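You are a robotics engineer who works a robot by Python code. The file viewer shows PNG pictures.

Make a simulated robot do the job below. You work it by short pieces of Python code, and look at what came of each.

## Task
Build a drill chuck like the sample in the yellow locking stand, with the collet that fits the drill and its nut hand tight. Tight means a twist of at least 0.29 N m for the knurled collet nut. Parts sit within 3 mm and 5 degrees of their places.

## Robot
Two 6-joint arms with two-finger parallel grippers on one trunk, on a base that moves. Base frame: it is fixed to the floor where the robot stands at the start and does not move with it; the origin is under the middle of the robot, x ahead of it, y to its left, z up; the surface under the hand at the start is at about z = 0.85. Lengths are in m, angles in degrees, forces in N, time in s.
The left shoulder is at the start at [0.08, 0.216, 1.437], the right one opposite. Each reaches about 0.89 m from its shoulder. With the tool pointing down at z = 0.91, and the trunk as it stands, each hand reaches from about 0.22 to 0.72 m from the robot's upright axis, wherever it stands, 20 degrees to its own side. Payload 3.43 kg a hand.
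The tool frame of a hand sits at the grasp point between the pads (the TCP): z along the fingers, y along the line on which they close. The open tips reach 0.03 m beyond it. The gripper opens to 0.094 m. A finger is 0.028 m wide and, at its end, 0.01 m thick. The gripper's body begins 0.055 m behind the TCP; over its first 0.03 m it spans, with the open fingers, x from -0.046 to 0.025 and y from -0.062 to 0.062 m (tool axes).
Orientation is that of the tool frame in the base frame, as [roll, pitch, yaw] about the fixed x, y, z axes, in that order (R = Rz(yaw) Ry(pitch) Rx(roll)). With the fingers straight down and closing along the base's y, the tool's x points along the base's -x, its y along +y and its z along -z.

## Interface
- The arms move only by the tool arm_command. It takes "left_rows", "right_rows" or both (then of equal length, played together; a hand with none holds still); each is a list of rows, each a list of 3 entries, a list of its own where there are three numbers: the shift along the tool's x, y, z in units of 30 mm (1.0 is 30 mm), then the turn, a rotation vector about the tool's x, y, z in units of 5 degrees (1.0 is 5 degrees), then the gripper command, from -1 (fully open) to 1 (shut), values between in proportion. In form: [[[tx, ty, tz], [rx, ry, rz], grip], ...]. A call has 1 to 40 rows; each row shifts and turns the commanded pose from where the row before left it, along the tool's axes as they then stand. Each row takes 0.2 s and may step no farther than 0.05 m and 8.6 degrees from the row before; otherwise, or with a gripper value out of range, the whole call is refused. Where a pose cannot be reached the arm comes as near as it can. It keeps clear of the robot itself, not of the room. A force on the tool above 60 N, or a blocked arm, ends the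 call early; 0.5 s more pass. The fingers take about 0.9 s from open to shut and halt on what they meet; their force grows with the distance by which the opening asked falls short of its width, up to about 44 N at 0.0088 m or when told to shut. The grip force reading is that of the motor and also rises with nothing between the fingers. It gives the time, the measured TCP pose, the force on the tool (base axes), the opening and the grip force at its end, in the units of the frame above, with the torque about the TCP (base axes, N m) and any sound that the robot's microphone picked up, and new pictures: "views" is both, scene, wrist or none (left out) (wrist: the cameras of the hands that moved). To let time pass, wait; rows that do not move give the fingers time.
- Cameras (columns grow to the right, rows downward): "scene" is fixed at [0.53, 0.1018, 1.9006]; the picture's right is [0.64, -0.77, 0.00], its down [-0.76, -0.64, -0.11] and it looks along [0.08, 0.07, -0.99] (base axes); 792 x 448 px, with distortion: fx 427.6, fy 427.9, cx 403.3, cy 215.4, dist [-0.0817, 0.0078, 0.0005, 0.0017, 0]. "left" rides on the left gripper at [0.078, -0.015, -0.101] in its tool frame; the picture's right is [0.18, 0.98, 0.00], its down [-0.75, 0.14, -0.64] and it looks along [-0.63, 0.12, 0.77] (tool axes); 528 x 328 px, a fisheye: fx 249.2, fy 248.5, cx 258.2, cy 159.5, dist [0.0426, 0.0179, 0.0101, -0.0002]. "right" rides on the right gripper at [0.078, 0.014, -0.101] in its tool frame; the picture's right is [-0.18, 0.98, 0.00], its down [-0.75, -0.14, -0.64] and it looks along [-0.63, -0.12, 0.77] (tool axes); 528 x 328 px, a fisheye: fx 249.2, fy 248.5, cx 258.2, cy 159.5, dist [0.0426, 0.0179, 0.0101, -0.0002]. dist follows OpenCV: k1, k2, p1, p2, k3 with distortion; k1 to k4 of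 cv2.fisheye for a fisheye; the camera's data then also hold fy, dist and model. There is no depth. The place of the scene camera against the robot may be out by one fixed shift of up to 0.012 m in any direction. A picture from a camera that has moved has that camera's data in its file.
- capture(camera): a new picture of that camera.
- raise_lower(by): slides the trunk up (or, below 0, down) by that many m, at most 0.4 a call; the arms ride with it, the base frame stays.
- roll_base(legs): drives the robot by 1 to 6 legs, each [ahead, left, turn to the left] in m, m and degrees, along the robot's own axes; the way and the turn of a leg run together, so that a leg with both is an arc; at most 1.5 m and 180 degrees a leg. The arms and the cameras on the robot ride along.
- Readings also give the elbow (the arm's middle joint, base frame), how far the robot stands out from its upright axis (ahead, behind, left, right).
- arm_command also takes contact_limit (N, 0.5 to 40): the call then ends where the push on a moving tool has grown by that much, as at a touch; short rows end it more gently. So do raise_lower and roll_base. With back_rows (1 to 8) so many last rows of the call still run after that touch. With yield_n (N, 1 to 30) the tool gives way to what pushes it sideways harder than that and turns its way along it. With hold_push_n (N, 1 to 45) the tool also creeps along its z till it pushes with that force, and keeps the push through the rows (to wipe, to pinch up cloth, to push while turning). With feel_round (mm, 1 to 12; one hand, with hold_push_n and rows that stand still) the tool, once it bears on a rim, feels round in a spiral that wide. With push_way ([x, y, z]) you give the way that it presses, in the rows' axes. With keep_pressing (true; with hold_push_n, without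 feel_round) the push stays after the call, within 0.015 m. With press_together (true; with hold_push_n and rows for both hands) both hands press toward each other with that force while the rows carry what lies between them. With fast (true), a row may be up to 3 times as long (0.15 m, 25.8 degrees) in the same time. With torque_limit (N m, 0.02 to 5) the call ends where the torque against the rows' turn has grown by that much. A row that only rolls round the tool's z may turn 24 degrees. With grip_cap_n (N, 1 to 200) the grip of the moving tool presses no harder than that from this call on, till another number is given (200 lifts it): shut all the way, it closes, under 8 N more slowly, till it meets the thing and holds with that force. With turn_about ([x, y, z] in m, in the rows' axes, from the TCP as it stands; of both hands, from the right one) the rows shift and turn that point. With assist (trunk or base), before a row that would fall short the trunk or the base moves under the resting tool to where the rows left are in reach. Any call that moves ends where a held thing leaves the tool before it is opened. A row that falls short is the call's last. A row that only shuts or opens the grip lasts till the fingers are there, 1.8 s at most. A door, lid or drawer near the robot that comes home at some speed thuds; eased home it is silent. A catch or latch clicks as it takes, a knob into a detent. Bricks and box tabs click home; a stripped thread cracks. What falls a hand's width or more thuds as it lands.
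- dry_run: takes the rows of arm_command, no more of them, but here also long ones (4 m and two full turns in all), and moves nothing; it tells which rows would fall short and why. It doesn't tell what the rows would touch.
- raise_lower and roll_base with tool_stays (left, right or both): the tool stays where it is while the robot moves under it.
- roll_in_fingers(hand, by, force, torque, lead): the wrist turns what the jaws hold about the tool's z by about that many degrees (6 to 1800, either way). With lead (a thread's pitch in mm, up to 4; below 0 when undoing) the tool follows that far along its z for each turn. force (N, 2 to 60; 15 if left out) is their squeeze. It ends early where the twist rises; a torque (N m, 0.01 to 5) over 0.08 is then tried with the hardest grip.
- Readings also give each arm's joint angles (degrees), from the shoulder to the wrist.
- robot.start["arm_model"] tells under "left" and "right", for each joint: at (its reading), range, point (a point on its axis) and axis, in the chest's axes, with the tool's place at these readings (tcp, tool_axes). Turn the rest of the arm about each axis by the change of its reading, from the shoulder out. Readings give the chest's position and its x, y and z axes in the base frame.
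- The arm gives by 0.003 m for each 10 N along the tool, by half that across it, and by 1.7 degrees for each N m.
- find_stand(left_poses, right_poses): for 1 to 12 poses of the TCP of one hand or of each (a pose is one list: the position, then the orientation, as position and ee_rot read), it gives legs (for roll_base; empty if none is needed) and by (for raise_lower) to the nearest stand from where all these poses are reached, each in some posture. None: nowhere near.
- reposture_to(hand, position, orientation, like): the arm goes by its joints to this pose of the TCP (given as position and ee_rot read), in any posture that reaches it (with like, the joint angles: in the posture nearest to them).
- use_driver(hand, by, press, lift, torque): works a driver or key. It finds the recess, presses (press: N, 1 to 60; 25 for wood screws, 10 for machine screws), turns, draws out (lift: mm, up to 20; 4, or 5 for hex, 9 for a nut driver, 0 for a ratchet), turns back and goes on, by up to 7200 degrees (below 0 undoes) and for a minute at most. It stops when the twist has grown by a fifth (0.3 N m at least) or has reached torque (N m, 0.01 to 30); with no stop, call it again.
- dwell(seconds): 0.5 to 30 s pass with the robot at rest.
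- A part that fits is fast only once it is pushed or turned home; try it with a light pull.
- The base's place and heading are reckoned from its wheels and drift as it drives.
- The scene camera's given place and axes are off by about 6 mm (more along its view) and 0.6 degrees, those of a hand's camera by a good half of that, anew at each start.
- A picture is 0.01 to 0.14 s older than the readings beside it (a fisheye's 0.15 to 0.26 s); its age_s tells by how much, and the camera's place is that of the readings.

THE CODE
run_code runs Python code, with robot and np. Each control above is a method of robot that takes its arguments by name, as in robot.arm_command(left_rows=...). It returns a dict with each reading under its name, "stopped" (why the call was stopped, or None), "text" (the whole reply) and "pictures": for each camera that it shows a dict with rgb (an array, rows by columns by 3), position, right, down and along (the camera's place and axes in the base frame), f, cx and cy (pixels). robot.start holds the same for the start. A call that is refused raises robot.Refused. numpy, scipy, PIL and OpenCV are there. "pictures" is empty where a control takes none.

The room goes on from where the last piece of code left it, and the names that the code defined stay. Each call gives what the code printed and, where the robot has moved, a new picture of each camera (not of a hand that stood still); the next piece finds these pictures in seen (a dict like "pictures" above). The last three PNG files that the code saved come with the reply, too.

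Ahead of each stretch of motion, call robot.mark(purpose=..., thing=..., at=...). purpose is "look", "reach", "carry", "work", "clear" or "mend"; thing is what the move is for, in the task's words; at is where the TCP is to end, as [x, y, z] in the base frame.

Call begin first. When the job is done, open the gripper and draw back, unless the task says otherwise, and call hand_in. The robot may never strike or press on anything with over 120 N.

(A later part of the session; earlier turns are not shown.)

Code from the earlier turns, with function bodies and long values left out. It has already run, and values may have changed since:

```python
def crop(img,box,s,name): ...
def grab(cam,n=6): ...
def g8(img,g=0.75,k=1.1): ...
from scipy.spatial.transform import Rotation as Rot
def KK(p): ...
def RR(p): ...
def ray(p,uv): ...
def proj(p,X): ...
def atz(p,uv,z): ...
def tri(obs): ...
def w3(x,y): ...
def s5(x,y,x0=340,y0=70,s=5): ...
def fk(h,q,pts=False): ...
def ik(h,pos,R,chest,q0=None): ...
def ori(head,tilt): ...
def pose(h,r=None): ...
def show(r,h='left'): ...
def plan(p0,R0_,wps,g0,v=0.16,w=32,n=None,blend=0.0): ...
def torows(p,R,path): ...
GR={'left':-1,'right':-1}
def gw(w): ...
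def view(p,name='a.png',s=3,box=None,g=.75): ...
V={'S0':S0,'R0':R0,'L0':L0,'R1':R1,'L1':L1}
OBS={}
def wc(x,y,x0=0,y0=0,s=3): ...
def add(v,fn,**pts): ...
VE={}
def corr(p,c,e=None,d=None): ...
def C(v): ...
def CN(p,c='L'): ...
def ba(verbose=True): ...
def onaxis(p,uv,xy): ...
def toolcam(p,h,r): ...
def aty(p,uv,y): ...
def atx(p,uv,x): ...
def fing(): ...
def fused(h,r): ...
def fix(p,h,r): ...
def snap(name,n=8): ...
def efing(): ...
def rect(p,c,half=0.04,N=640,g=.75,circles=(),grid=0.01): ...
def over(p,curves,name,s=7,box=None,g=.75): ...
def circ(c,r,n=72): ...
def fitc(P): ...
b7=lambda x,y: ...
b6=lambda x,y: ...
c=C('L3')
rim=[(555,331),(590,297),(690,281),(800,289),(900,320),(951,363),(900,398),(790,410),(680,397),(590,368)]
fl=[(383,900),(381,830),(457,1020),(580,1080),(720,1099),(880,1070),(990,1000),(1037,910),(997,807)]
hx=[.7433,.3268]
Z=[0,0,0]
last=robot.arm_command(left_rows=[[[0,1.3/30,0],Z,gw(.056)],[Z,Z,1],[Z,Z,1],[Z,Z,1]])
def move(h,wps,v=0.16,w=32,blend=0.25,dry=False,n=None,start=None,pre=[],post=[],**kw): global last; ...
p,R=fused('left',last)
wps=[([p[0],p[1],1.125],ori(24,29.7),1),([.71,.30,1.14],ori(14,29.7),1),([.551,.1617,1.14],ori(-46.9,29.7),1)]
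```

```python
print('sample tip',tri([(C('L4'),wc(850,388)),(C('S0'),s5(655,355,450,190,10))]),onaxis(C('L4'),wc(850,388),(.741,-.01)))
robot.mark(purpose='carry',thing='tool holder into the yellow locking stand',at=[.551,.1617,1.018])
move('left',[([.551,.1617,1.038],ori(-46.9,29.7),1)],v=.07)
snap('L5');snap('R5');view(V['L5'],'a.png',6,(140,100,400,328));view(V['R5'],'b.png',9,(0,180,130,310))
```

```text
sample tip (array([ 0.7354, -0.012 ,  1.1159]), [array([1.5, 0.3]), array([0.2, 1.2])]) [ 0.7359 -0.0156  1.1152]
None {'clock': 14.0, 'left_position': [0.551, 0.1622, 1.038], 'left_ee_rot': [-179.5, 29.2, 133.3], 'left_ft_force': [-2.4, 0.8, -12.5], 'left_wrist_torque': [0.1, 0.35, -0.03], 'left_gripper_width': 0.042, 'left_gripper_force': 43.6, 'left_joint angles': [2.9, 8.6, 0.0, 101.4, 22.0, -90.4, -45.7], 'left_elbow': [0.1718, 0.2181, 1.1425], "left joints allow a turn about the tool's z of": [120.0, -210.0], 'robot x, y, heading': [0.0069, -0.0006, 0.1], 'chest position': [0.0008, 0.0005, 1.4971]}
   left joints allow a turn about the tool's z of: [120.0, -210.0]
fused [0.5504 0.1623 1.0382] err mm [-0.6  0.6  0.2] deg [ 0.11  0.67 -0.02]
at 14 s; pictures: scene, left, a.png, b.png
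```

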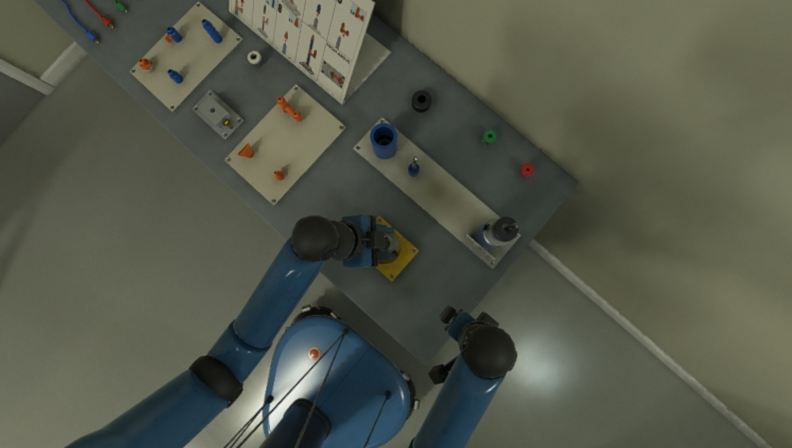

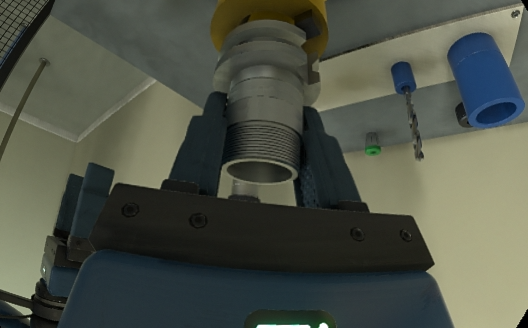

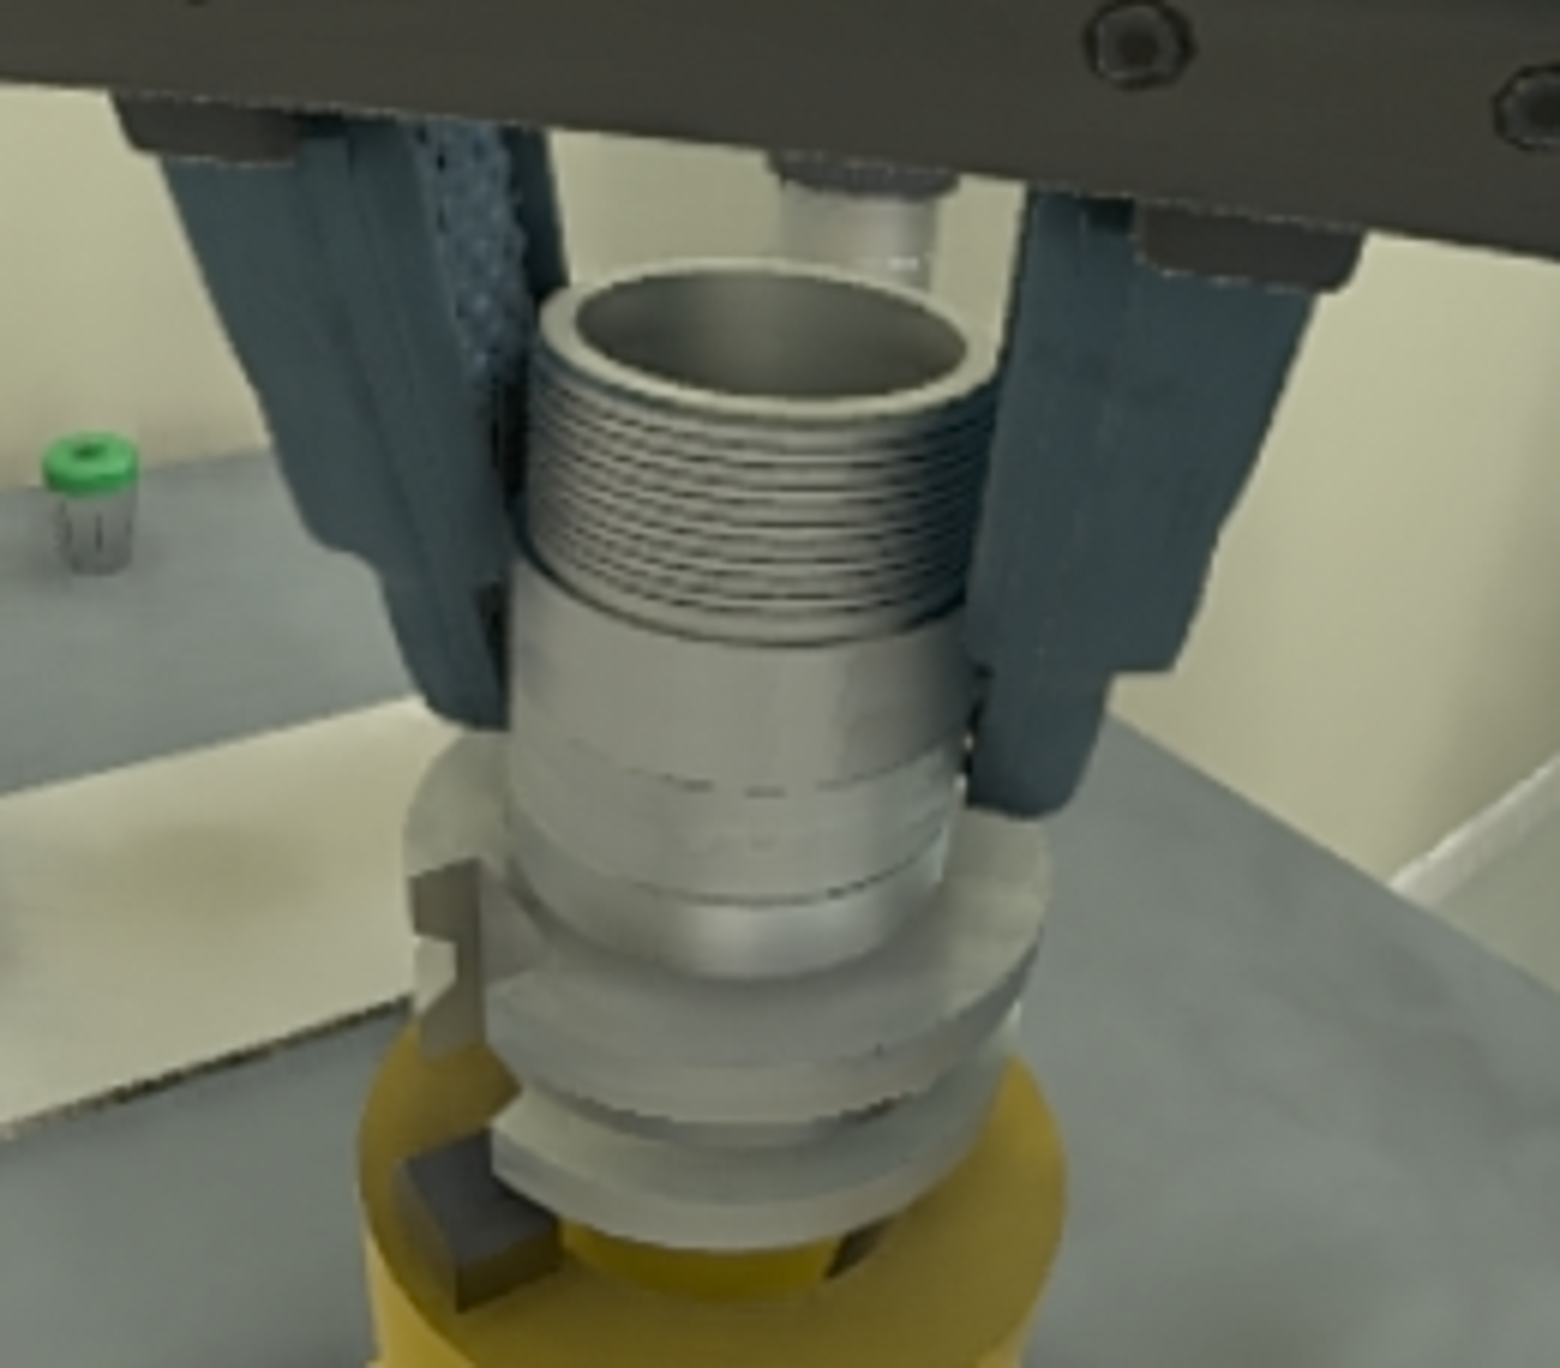

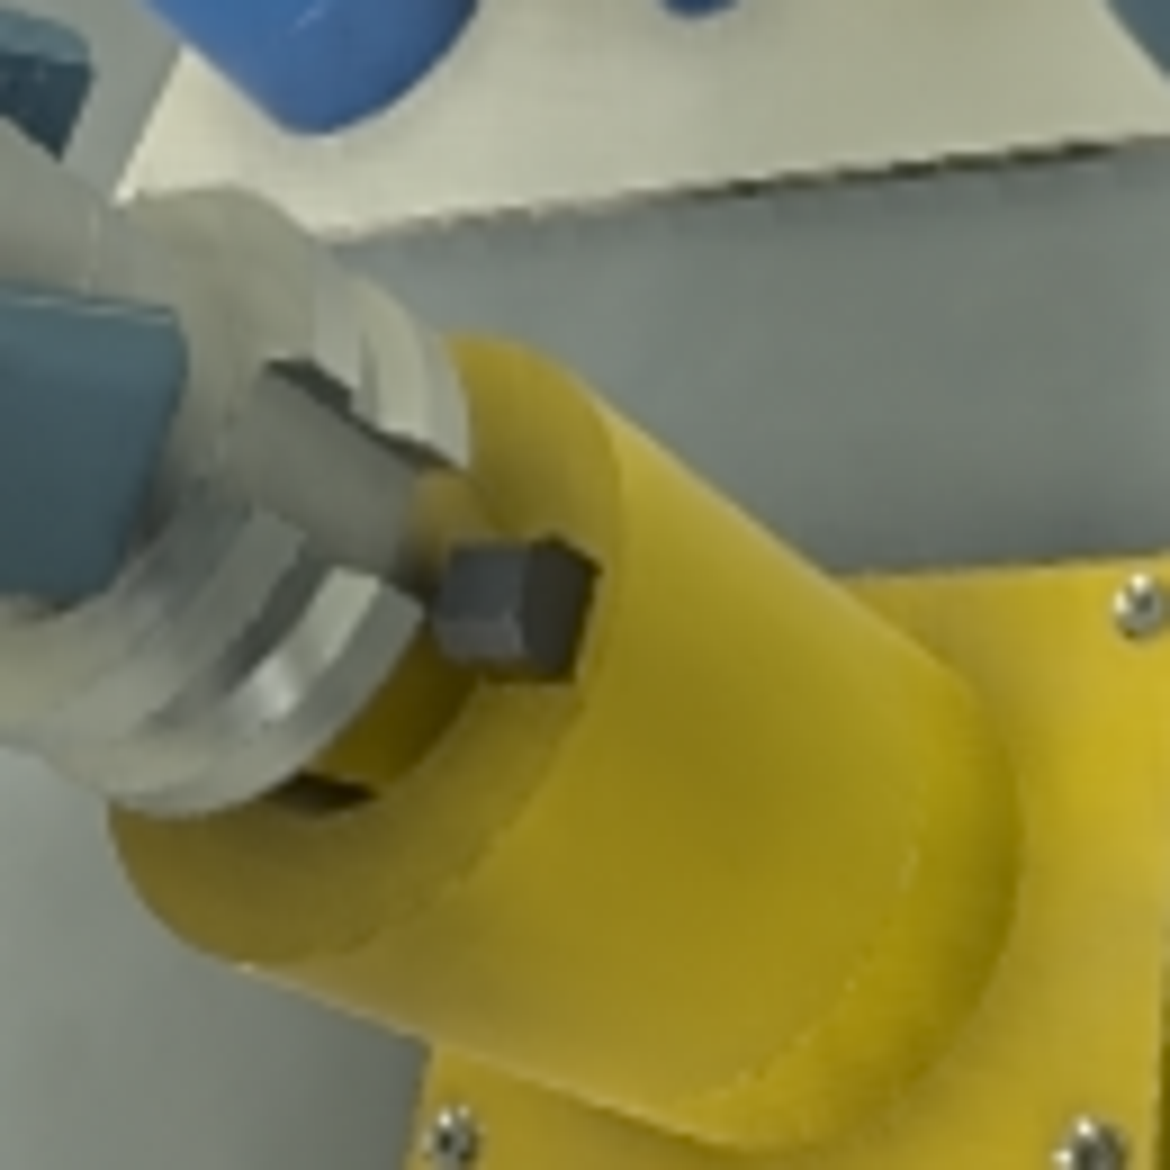

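```python
c=C('L5');r9=lambda x,y:wc(x,y,0,180,9);cr=C('R5')
zb=.975
print('L slot',atz(c,b6(421,1061),zb),atz(c,b6(493,1171),zb),'dog top',atz(c,b6(404,1162),.966),atz(c,b6(436,1213),.966),'dog foot',atz(c,b6(457,1312),.9535))
print('R slot',atz(cr,r9(469,472),zb),atz(cr,r9(426,605),zb),'dog foot',atz(cr,r9(599,570),.9535),atz(cr,r9(572,680),.9535))
print('stand outer',fitc(np.array([atz(c,b6(*q),.9535) for q in [(410,1025),(368,1100),(358,1170),(385,1250),(450,1320),(930,1345),(1020,1280),(1066,1190),(1050,1105),(1015,1055)]])))
print('flange bottom',fitc(np.array([atz(c,b6(*q),zb) for q in [(421,1061),(493,1171),(600,1232),(720,1250),(840,1232),(940,1180),(1000,1090)]])))
print('R stand outer',fitc(np.array([atz(cr,r9(*q),.9535) for q in [(450,332),(560,365),(620,470),(600,660),(470,860),(350,950),(250,965),(150,910),(108,820)]])))
print('R flange bottom',fitc(np.array([atz(cr,r9(*q),zb) for q in [(469,472),(426,605),(455,365),(400,295),(360,700),(270,785),(180,815)]])))
```

```text
L slot [0.5604 0.1898 0.975 ] [0.5443 0.1905 0.975 ] dog top [0.5563 0.1943 0.966 ] [0.5489 0.1945 0.966 ] dog foot [0.5455 0.1946 0.9535]
R slot [0.5587 0.1289 0.975 ] [0.5432 0.1296 0.975 ] dog foot [0.557  0.1266 0.9535] [0.5436 0.1268 0.9535]
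stand outer (array([0.5543, 0.1566, 0.04  ]), np.float64(0.0019))
flange bottom (array([0.5512, 0.1606, 0.0307]), np.float64(0.0003))
R stand outer (array([0.5516, 0.1634, 0.0404]), np.float64(0.0006))
R flange bottom (array([0.5526, 0.161 , 0.0325]), np.float64(0.0006))
at 14 s; pictures: none, as the robot has not moved
```

```python
p,R=fused('left',last)
move('left',[(p+[-.0006,0,-.026],R,1)],v=.025,contact_limit=16)
snap('L6');snap('R6');view(V['L6'],'a.png',6,(140,100,400,328));view(V['R6'],'b.png',9,(0,180,130,310))
```

```text
stopped in row 8 (left hand): the force on the tool changed by as much as was asked; the commanded pose now lies on the row's line, as far along as the tool got {'clock': 16.2, 'left_position': [0.5491, 0.1616, 1.0217], 'left_ee_rot': [-179.7, 29.0, 133.8], 'left_ft_force': [-5.8, -0.5, -11.0], 'left_wrist_torque': [0.02, 0.2, 0.19], 'left_gripper_width': 0.042, 'left_gripper_force': 44.7, 'left_joint angles': [2.6, 7.9, 0.0, 99.0, 21.6, -87.2, -46.1], 'left_elbow': [0.1658, 0.2208, 1.1423], "left joints allow a turn about the tool's z of": [120.0, -220.0], 'robot x, y, heading': [0.007, -0.0006, 0.1], 'chest position': [0.0003, 0.0002, 1.4971]}
   left joints allow a turn about the tool's z of: [120.0, -220.0]
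   stopped in row 8 (left hand): the force on the tool changed by as much as was asked; the commanded pose now lies on the row's line, as far along as the tool got
fused [0.5491 0.1616 1.0215] err mm [-0.7 -0.8  9.3] deg [ 0.23 -0.02  0.6 ]
at 16 s; pictures: scene, left, a.png, b.png
```

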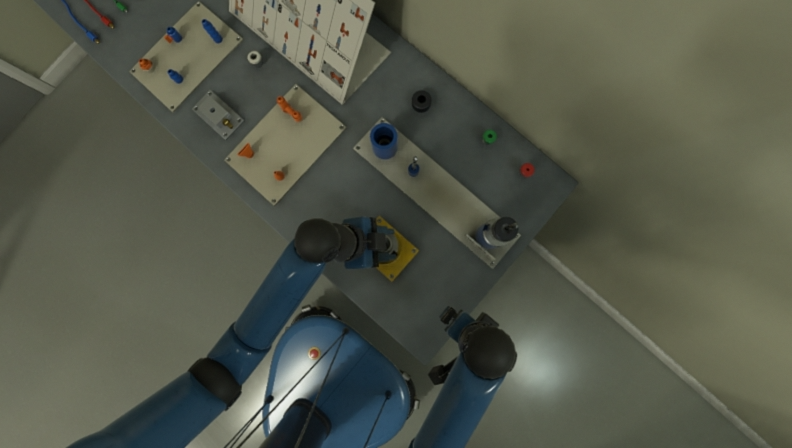

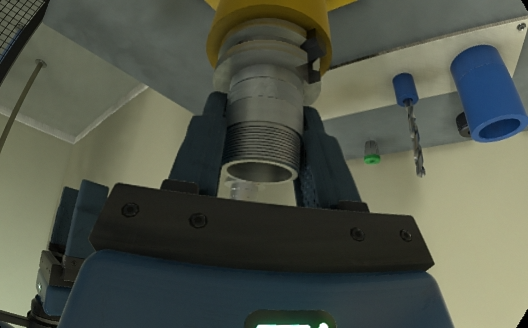

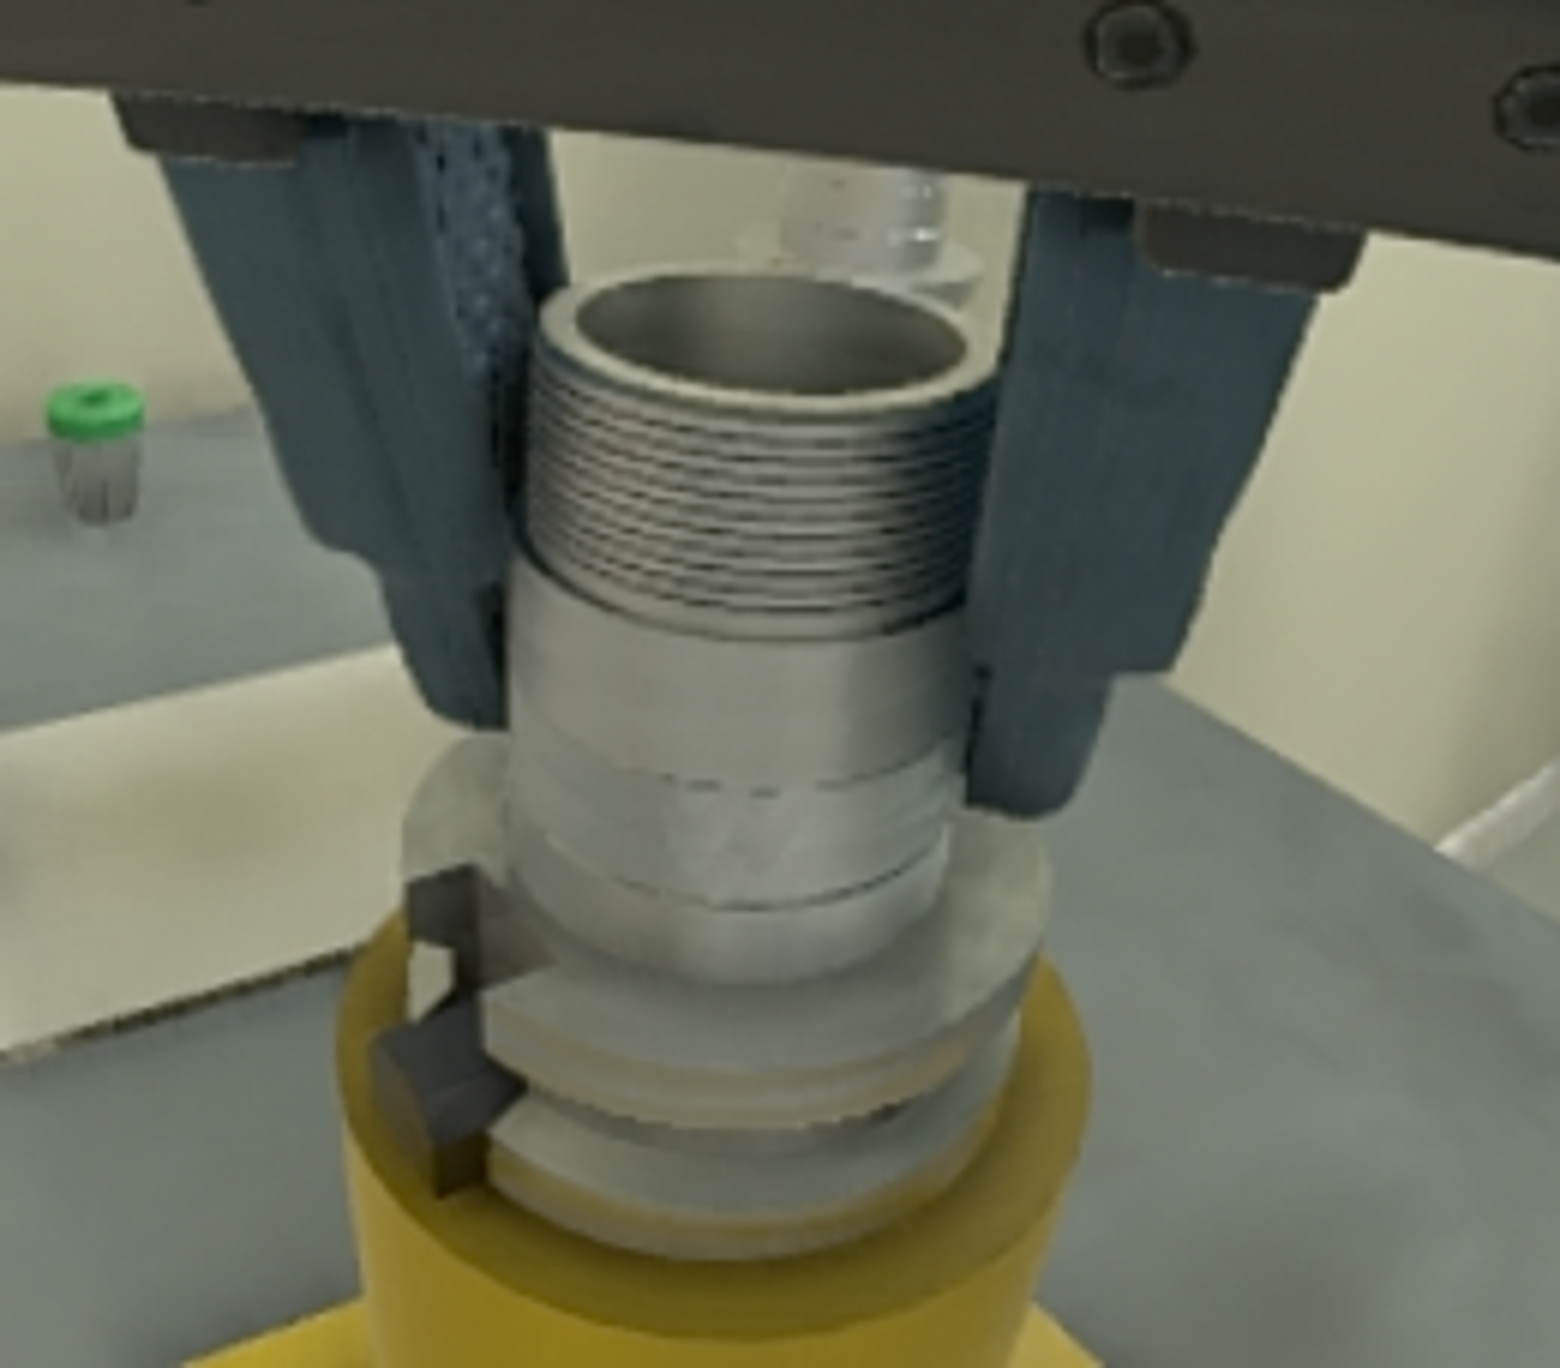

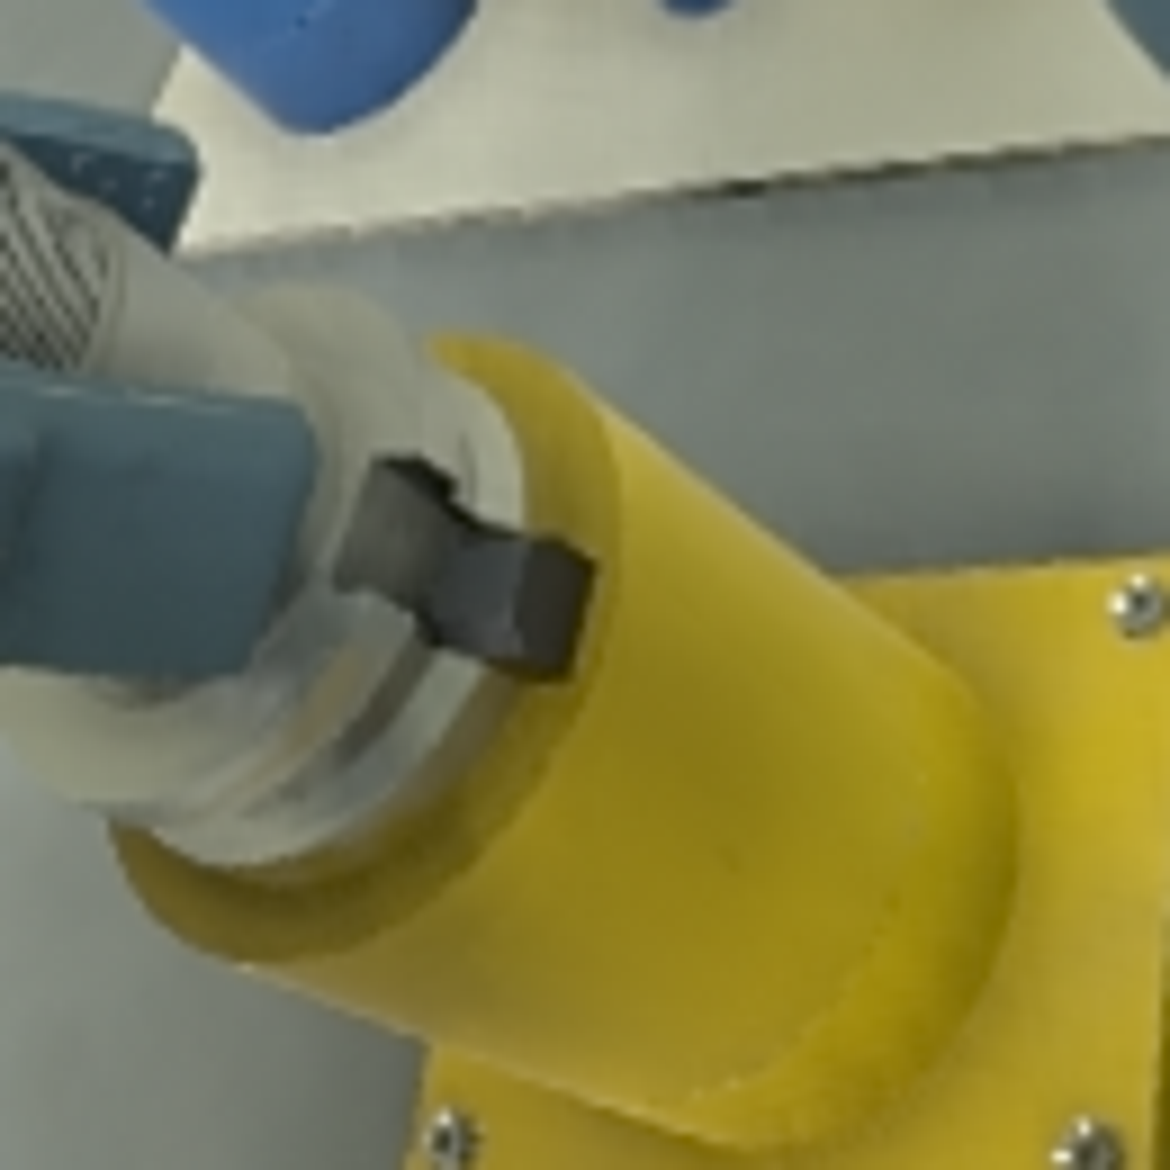

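```python
p,R=fused('left',last)
move('left',[(p+[-.0008,0,-.002],R,1),(p+[-.0008,0,-.011],R,1)],v=.012,contact_limit=22)
snap('L6');snap('R6');view(V['L6'],'a.png',6,(140,100,400,328));view(V['R6'],'b.png',9,(0,180,130,310))
```

```text
stopped in row 7 (left hand): the force on the tool changed by as much as was asked; the commanded pose now lies on the row's line, as far along as the tool got {'clock': 18.3, 'left_position': [0.5489, 0.1615, 1.0215], 'left_ee_rot': [-179.9, 29.2, 133.5], 'left_ft_force': [-3.8, -1.0, -10.9], 'left_wrist_torque': [0.04, 0.11, 0.09], 'left_gripper_width': 0.042, 'left_gripper_force': 44.2, 'left_joint angles': [2.6, 7.8, 0.0, 99.0, 21.7, -87.0, -46.3], 'left_elbow': [0.1658, 0.2208, 1.1423], "left joints allow a turn about the tool's z of": [120.0, -220.0], 'robot x, y, heading': [0.0069, -0.0006, 0.1], 'chest position': [-0.0002, -0.0, 1.497]}
   left joints allow a turn about the tool's z of: [120.0, -220.0]
   stopped in row 7 (left hand): the force on the tool changed by as much as was asked; the commanded pose now lies on the row's line, as far along as the tool got
fused [0.5488 0.1614 1.0213] err mm [ 0.5 -0.2 10.8] deg [-0.03 -0.24 -0.18]
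at 18 s; pictures: scene, a.png, b.png
```

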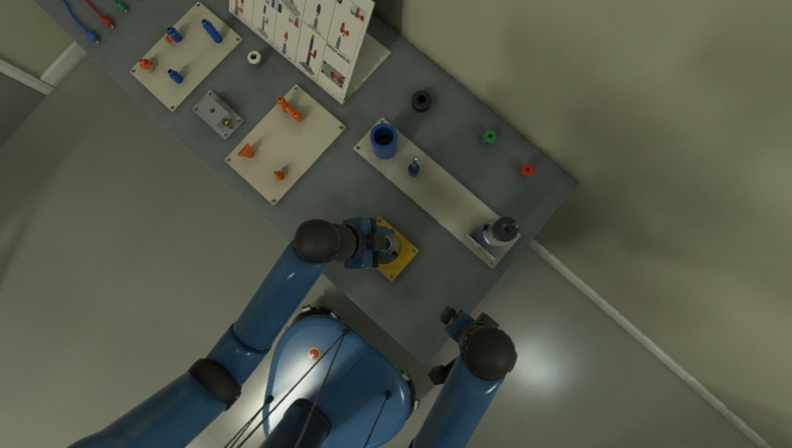

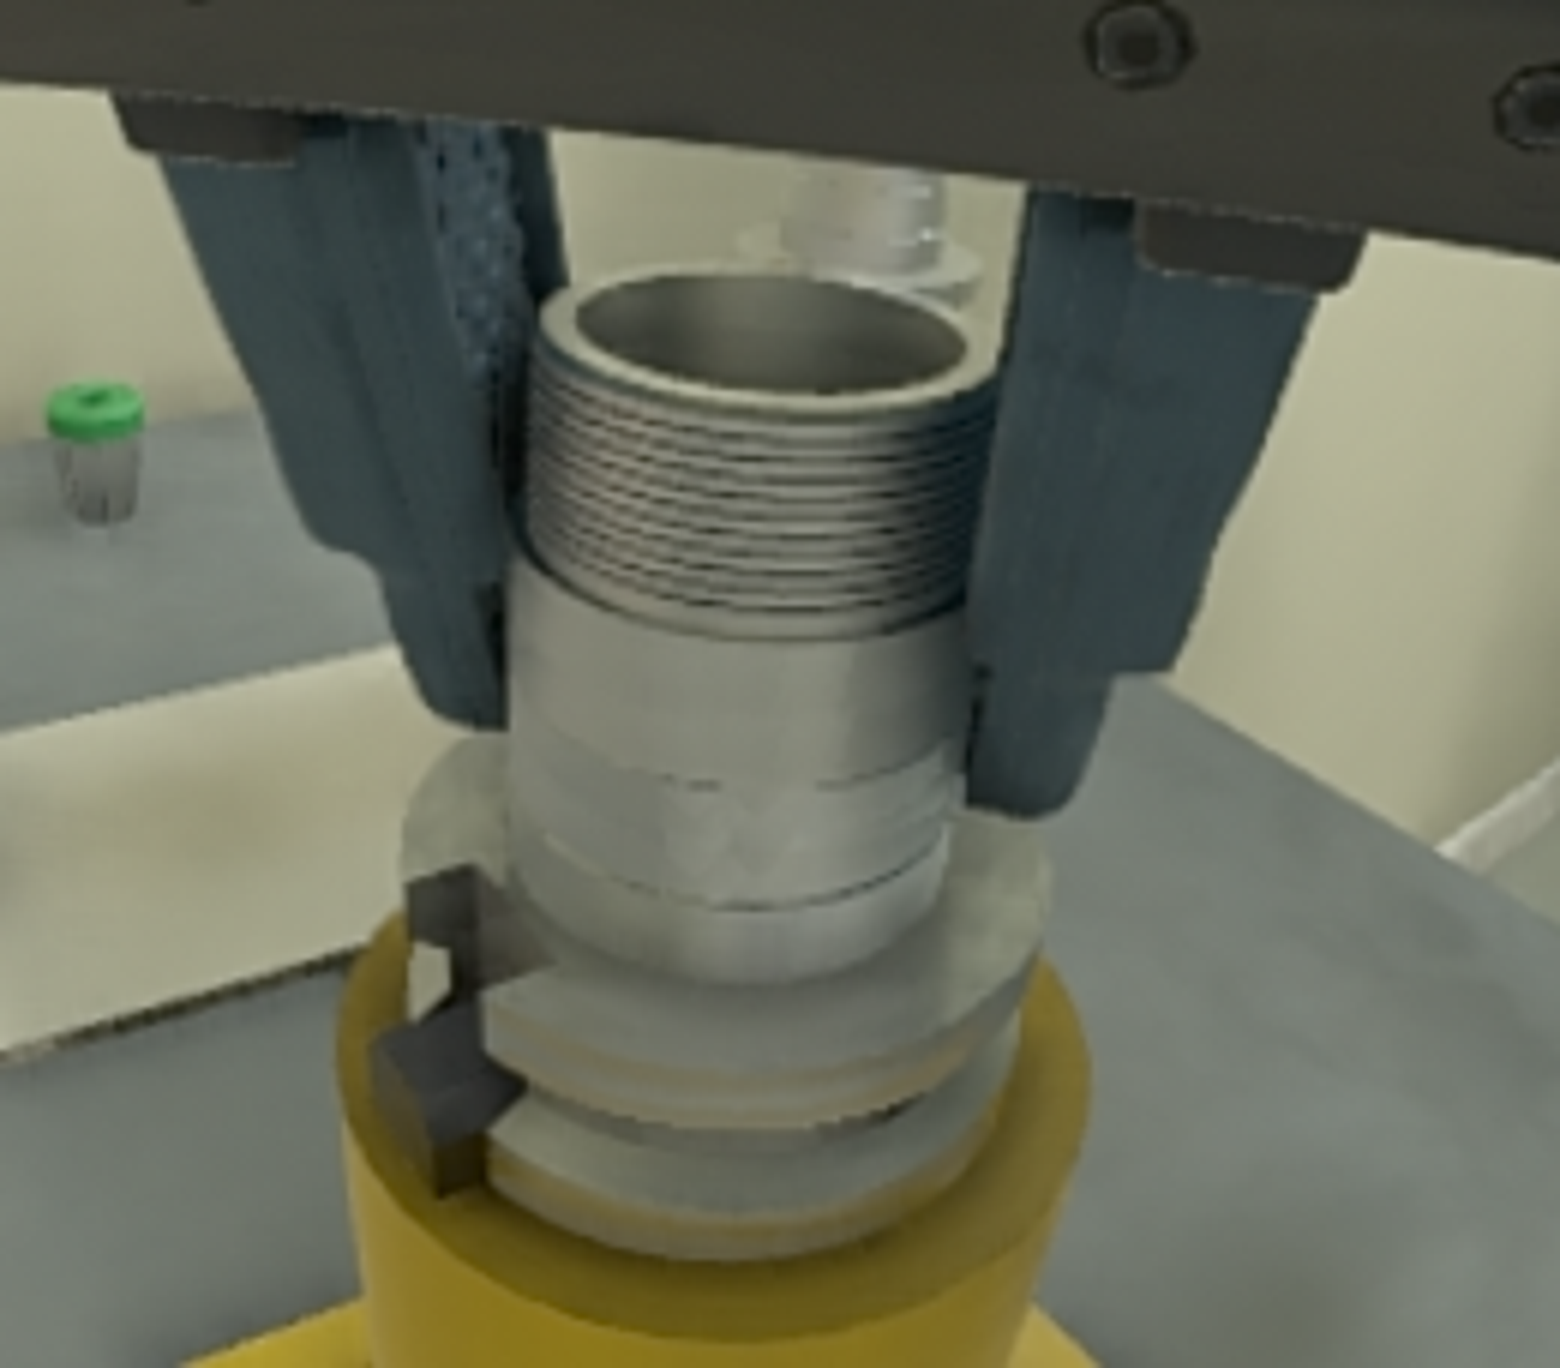

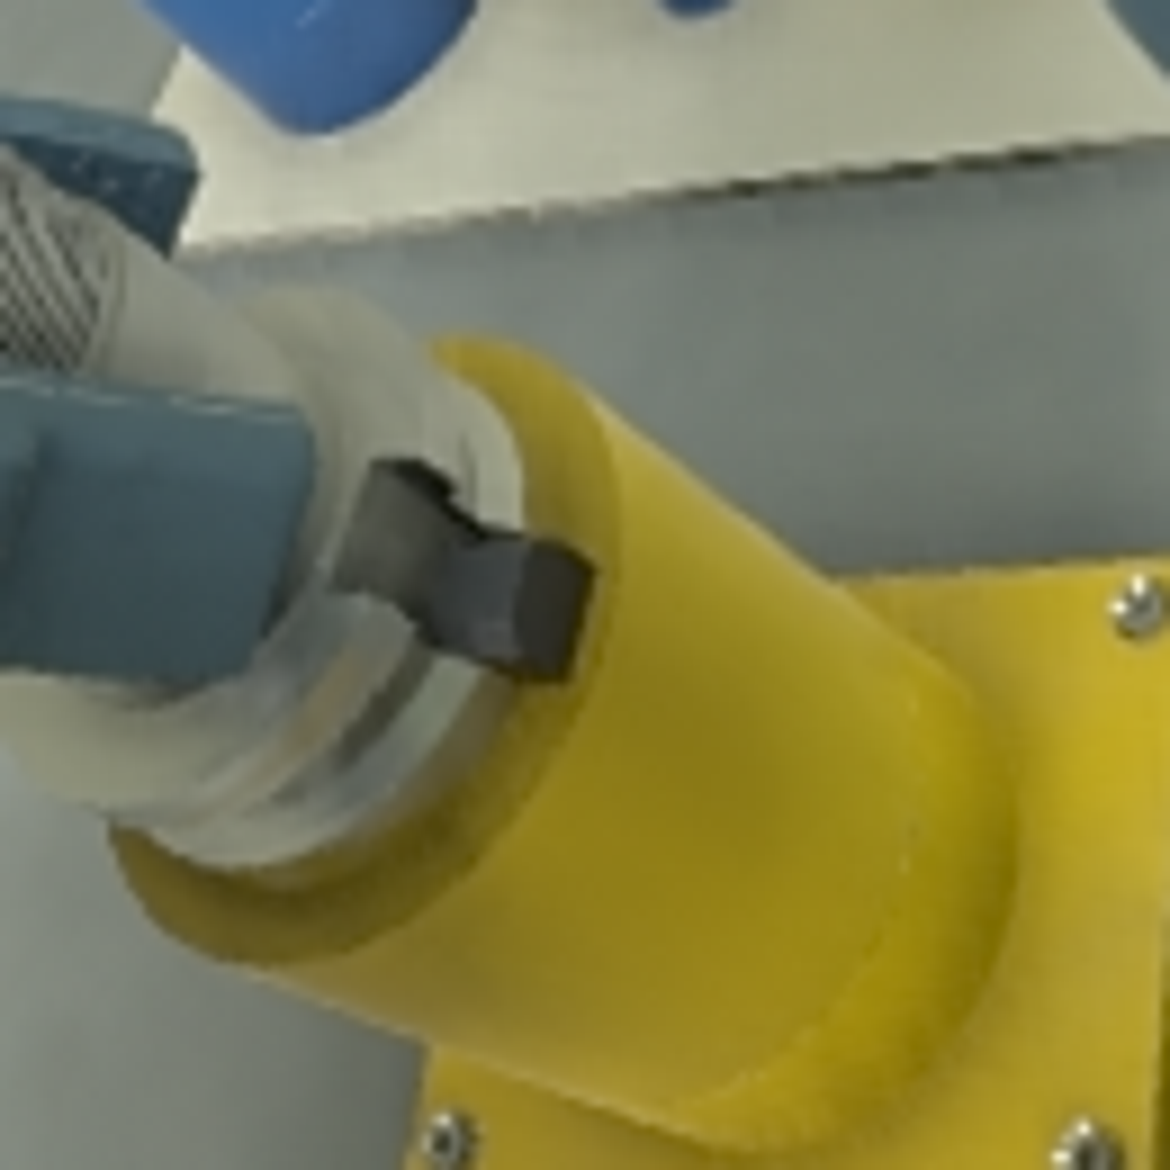

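```python
c=C('L6');ST=np.array([.5495,.1612])
print(fitc(np.array([atz(c,b6(*q),1.033) for q in [(577,320),(620,288),(720,274),(830,282),(920,310),(967,350),(920,385),(810,394),(700,381),(610,353)]])))
for z in (.956,.958,.96): print(z,'fl',fitc(np.array([atz(c,b6(*q),z) for q in [(490,1178),(600,1240),(720,1260),(850,1235),(950,1165),(1003,1090)]])),'stand',fitc(np.array([atz(c,b6(*q),z) for q in [(400,910),(350,975),(335,1050),(365,1160),(480,1280),(700,1340),(900,1305),(1040,1200),(1092,1075),(1075,995),(1042,950)]])))
def ikb(h,p,R,base,z):
    Zr=Rot.from_euler('z',-base[2],degrees=True).as_matrix();o=np.array([base[0],base[1],0])
    q,e,el=ik(h,Zr@(np.array(p)-o),Zr@R,np.array([-.007,0,z]));return q,e,(Zr.T@el+o).round(2)
for B,z in (((.13,.18,-30),1.437),((.13,.20,-32),1.447)):
  print(B,z)
  for nm,p,hd,tl in [('green',[.926,.143,.90],-16,30),('collet over',[.55,.161,1.11],-50,30),('collet over',[.55,.161,1.11],-70,30),('collet in',[.55,.161,1.05],-70,30),('collet over',[.55,.161,1.11],0,30),('drill',[.742,.233,.94],-15,30),('drill up',[.742,.233,1.14],-15,30),('drill over',[.55,.161,1.145],-70,30),('drill over',[.55,.161,1.145],10,30),('drill over',[.55,.161,1.145],0,22),('drill over',[.55,.161,1.145],-35,18),('nut',[.894,.335,.898],0,0),('nut up',[.894,.335,1.1],0,0)]:
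    print(nm,hd,tl,ikb('left',p,ori(hd,tl),B,z))
print([atz(C('S0'),q,.1).round(2) for q in [(305,306),(337,313),(407,373),(419,403)]])
```

```text
(array([0.5511, 0.159 , 0.0159]), np.float64(0.0004))
0.956 fl (array([0.5514, 0.1594, 0.0315]), np.float64(0.0007)) stand (array([0.5503, 0.159 , 0.0399]), np.float64(0.001))
0.958 fl (array([0.5498, 0.1607, 0.0309]), np.float64(0.0007)) stand (array([0.5487, 0.1603, 0.0392]), np.float64(0.001))
0.96 fl (array([0.5481, 0.162 , 0.0304]), np.float64(0.0007)) stand (array([0.5471, 0.1616, 0.0385]), np.float64(0.0009))
(0.13, 0.18, -30) 1.437
green -16 30 (array([ 13.,  36.,   0.,  45.,  -1., -51.,   1.]), np.float64(0.0), array([0.53, 0.26, 1.17]))
collet over -50 30 (array([   4.,   -9.,    0.,  147.,   14., -112.,  -17.]), np.float64(12.0), array([0.28, 0.34, 1.07]))
collet over -70 30 (array([  11.,   -8.,    0.,  146.,   26., -115.,  -35.]), np.float64(2.8), array([0.29, 0.33, 1.07]))
collet in -70 30 (array([  11.,  -15.,    0.,  139.,   24., -104.,  -41.]), np.float64(0.0), array([0.25, 0.34, 1.08]))
collet over 0 30 (array([ -19.,   -8.,    0.,  147.,  -25., -115.,   34.]), np.float64(1.6), array([0.29, 0.34, 1.07]))
drill -15 30 (array([ 18.,  -1.,   0., 105.,   2., -74.,  -3.]), np.float64(0.0), array([0.33, 0.33, 1.07]))
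drill up -15 30 (array([  18.,   14.,    0.,  127.,    2., -111.,   -2.]), np.float64(0.0), array([0.42, 0.3 , 1.09]))
drill over -70 30 (array([  13.,   -6.,    0.,  147.,   30., -115.,  -34.]), np.float64(24.6), array([0.3 , 0.34, 1.07]))
drill over 10 30 (array([ -23.,   -6.,    0.,  147.,  -33., -115.,   41.]), np.float64(27.0), array([0.3 , 0.34, 1.07]))
drill over 0 22 (array([ -16.,   -6.,    0.,  147.,  -21., -115.,   32.]), np.float64(39.3), array([0.3 , 0.34, 1.07]))
drill over -35 18 (array([  -4.,   -6.,    0.,  147.,    0., -115.,   -1.]), np.float64(43.6), array([0.3 , 0.34, 1.07]))
nut 0 0 (array([ 30.,  50.,   0.,  23.,   0., -73.,  -0.]), np.float64(0.0), array([0.6 , 0.34, 1.23]))
nut up 0 0 (array([  30.,   46.,    0.,   67.,    0., -113.,   -0.]), np.float64(0.0), array([0.59, 0.33, 1.21]))
(0.13, 0.2, -32) 1.447
green -16 30 (array([ 14.,  37.,   0.,  41.,  -2., -48.,   3.]), np.float64(0.0), array([0.54, 0.26, 1.18]))
collet over -50 30 (array([   2.,  -11.,    0.,  147.,   11., -108.,  -14.]), np.float64(5.6), array([0.28, 0.36, 1.08]))
collet over -70 30 (array([   9.,   -9.,    0.,  145.,   24., -113.,  -34.]), np.float64(0.0), array([0.28, 0.35, 1.08]))
collet in -70 30 (array([   9.,  -16.,    0.,  138.,   22., -100.,  -39.]), np.float64(0.0), array([0.25, 0.37, 1.09]))
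collet over 0 30 (array([ -20.,   -8.,    0.,  144.,  -26., -115.,   37.]), np.float64(0.0), array([0.3 , 0.35, 1.08]))
drill -15 30 (array([ 18.,  -1.,   0., 104.,   0., -73.,  -1.]), np.float64(0.0), array([0.33, 0.33, 1.08]))
drill up -15 30 (array([  18.,   12.,    0.,  127.,    0., -109.,   -1.]), np.float64(0.0), array([0.42, 0.32, 1.1 ]))
drill over -70 30 (array([  11.,   -6.,    0.,  147.,   27., -115.,  -32.]), np.float64(16.0), array([0.31, 0.35, 1.08]))
drill over 10 30 (array([ -23.,   -7.,    0.,  147.,  -32., -115.,   43.]), np.float64(23.2), array([0.31, 0.35, 1.08]))
drill over 0 22 (array([ -17.,   -7.,    0.,  147.,  -21., -115.,   35.]), np.float64(33.0), array([0.31, 0.35, 1.08]))
drill over -35 18 (array([  -5.,   -6.,    0.,  147.,   -1., -115.,    2.]), np.float64(35.2), array([0.31, 0.35, 1.08]))
nut 0 0 (array([ 31.,  49.,   0.,  22.,  -0., -72.,   1.]), np.float64(0.0), array([0.61, 0.34, 1.24]))
nut up 0 0 (array([  31.,   45.,    0.,   68.,   -0., -113.,    1.]), np.float64(0.0), array([0.58, 0.34, 1.22]))
[array([0.16, 0.3 , 0.1 ]), array([0.22, 0.18, 0.1 ]), array([ 0.23, -0.2 ,  0.1 ]), array([ 0.17, -0.32,  0.1 ])]
at 18 s; pictures: none, as the robot has not moved
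```

```python
B=(.135,.23,-30)
for nm,p,hd,tl,z in [('green',[.926,.143,.90],-22,30,1.425),('green pre',[.87,.165,1.06],-22,30,1.497),('collet over',[.55,.161,1.11],-40,30,1.505),('collet in',[.55,.161,1.05],-40,30,1.505),('drill',[.742,.233,.94],-20,30,1.505),('drill over',[.55,.161,1.15],-40,30,1.505),('drill over',[.55,.161,1.15],-40,20,1.505),('nut',[.894,.335,.898],0,0,1.42),('nut up',[.894,.335,1.1],0,0,1.505)]:
    print(nm,hd,tl,z,ikb('left',p,ori(hd,tl),B,z))
p,R=fused('left',last)
robot.mark(purpose='clear',thing='tool holder in the stand',at=[.52,.25,1.13])
pre=[[Z,Z,gw(.066)],[Z,Z,gw(.066)]]
move('left',[(p+[-.012,.014,.075],R,gw(.066)),([.52,.25,1.13],ori(-5,30),gw(.066))],pre=pre,v=.13)
snap('L7');snap('R7');view(V['L7'],'a.png',3);view(V['R7'],'b.png',9,(0,180,130,310))
```

```text
green -22 30 1.425 (array([  9.,  38.,   0.,  43.,   1., -51.,  -2.]), np.float64(0.0), array([0.54, 0.3 , 1.16]))
green pre -22 30 1.497 (array([  9.,  25.,   0.,  81.,   1., -76.,  -1.]), np.float64(0.0), array([0.49, 0.32, 1.18]))
collet over -40 30 1.505 (array([-13., -15.,   0., 138.,  -1., -93.,   2.]), np.float64(0.0), array([0.26, 0.42, 1.15]))
collet in -40 30 1.505 (array([-13., -19.,   0., 130.,  -1., -81.,   3.]), np.float64(0.0), array([0.24, 0.43, 1.15]))
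drill -20 30 1.505 (array([ 12.,   0.,   0.,  92.,   1., -62.,  -2.]), np.float64(0.0), array([0.34, 0.37, 1.14]))
drill over -40 30 1.505 (array([ -13.,  -11.,    0.,  143.,   -1., -102.,    2.]), np.float64(0.0), array([0.28, 0.4 , 1.14]))
drill over -40 20 1.505 (array([ -12.,   -5.,    0.,  140.,   -1., -115.,    2.]), np.float64(1.5), array([0.31, 0.37, 1.14]))
nut 0 0 1.42 (array([ 26.,  45.,   0.,  36.,   0., -81.,   4.]), np.float64(0.0), array([0.59, 0.36, 1.19]))
nut up 0 0 1.505 (array([  26.,   43.,    0.,   61.,    0., -104.,    4.]), np.float64(0.0), array([0.58, 0.36, 1.26]))
None {'clock': 22.4, 'left_position': [0.5211, 0.2506, 1.1279], 'left_ee_rot': [-179.8, 30.5, 174.8], 'left_ft_force': [0.4, -0.1, -0.1], 'left_wrist_torque': [-0.03, 0.0, -0.02], 'left_gripper_width': 0.066, 'left_gripper_force': 0.1, 'left_joint angles': [7.7, 4.8, 0.0, 123.1, 6.9, -98.1, -10.3], 'left_elbow': [0.1482, 0.2249, 1.1417], "left joints allow a turn about the tool's z of": [160.0, -180.0], 'robot x, y, heading': [0.0069, -0.0006, 0.1], 'chest position': [0.0003, 0.0001, 1.4972]}
   left joints allow a turn about the tool's z of: [160.0, -180.0]
fused [0.521  0.2506 1.1281] err mm [ 1.   0.6 -1.9] deg [-0.24 -0.46 -0.35]
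at 22 s; pictures: scene, left, a.png, b.png
```

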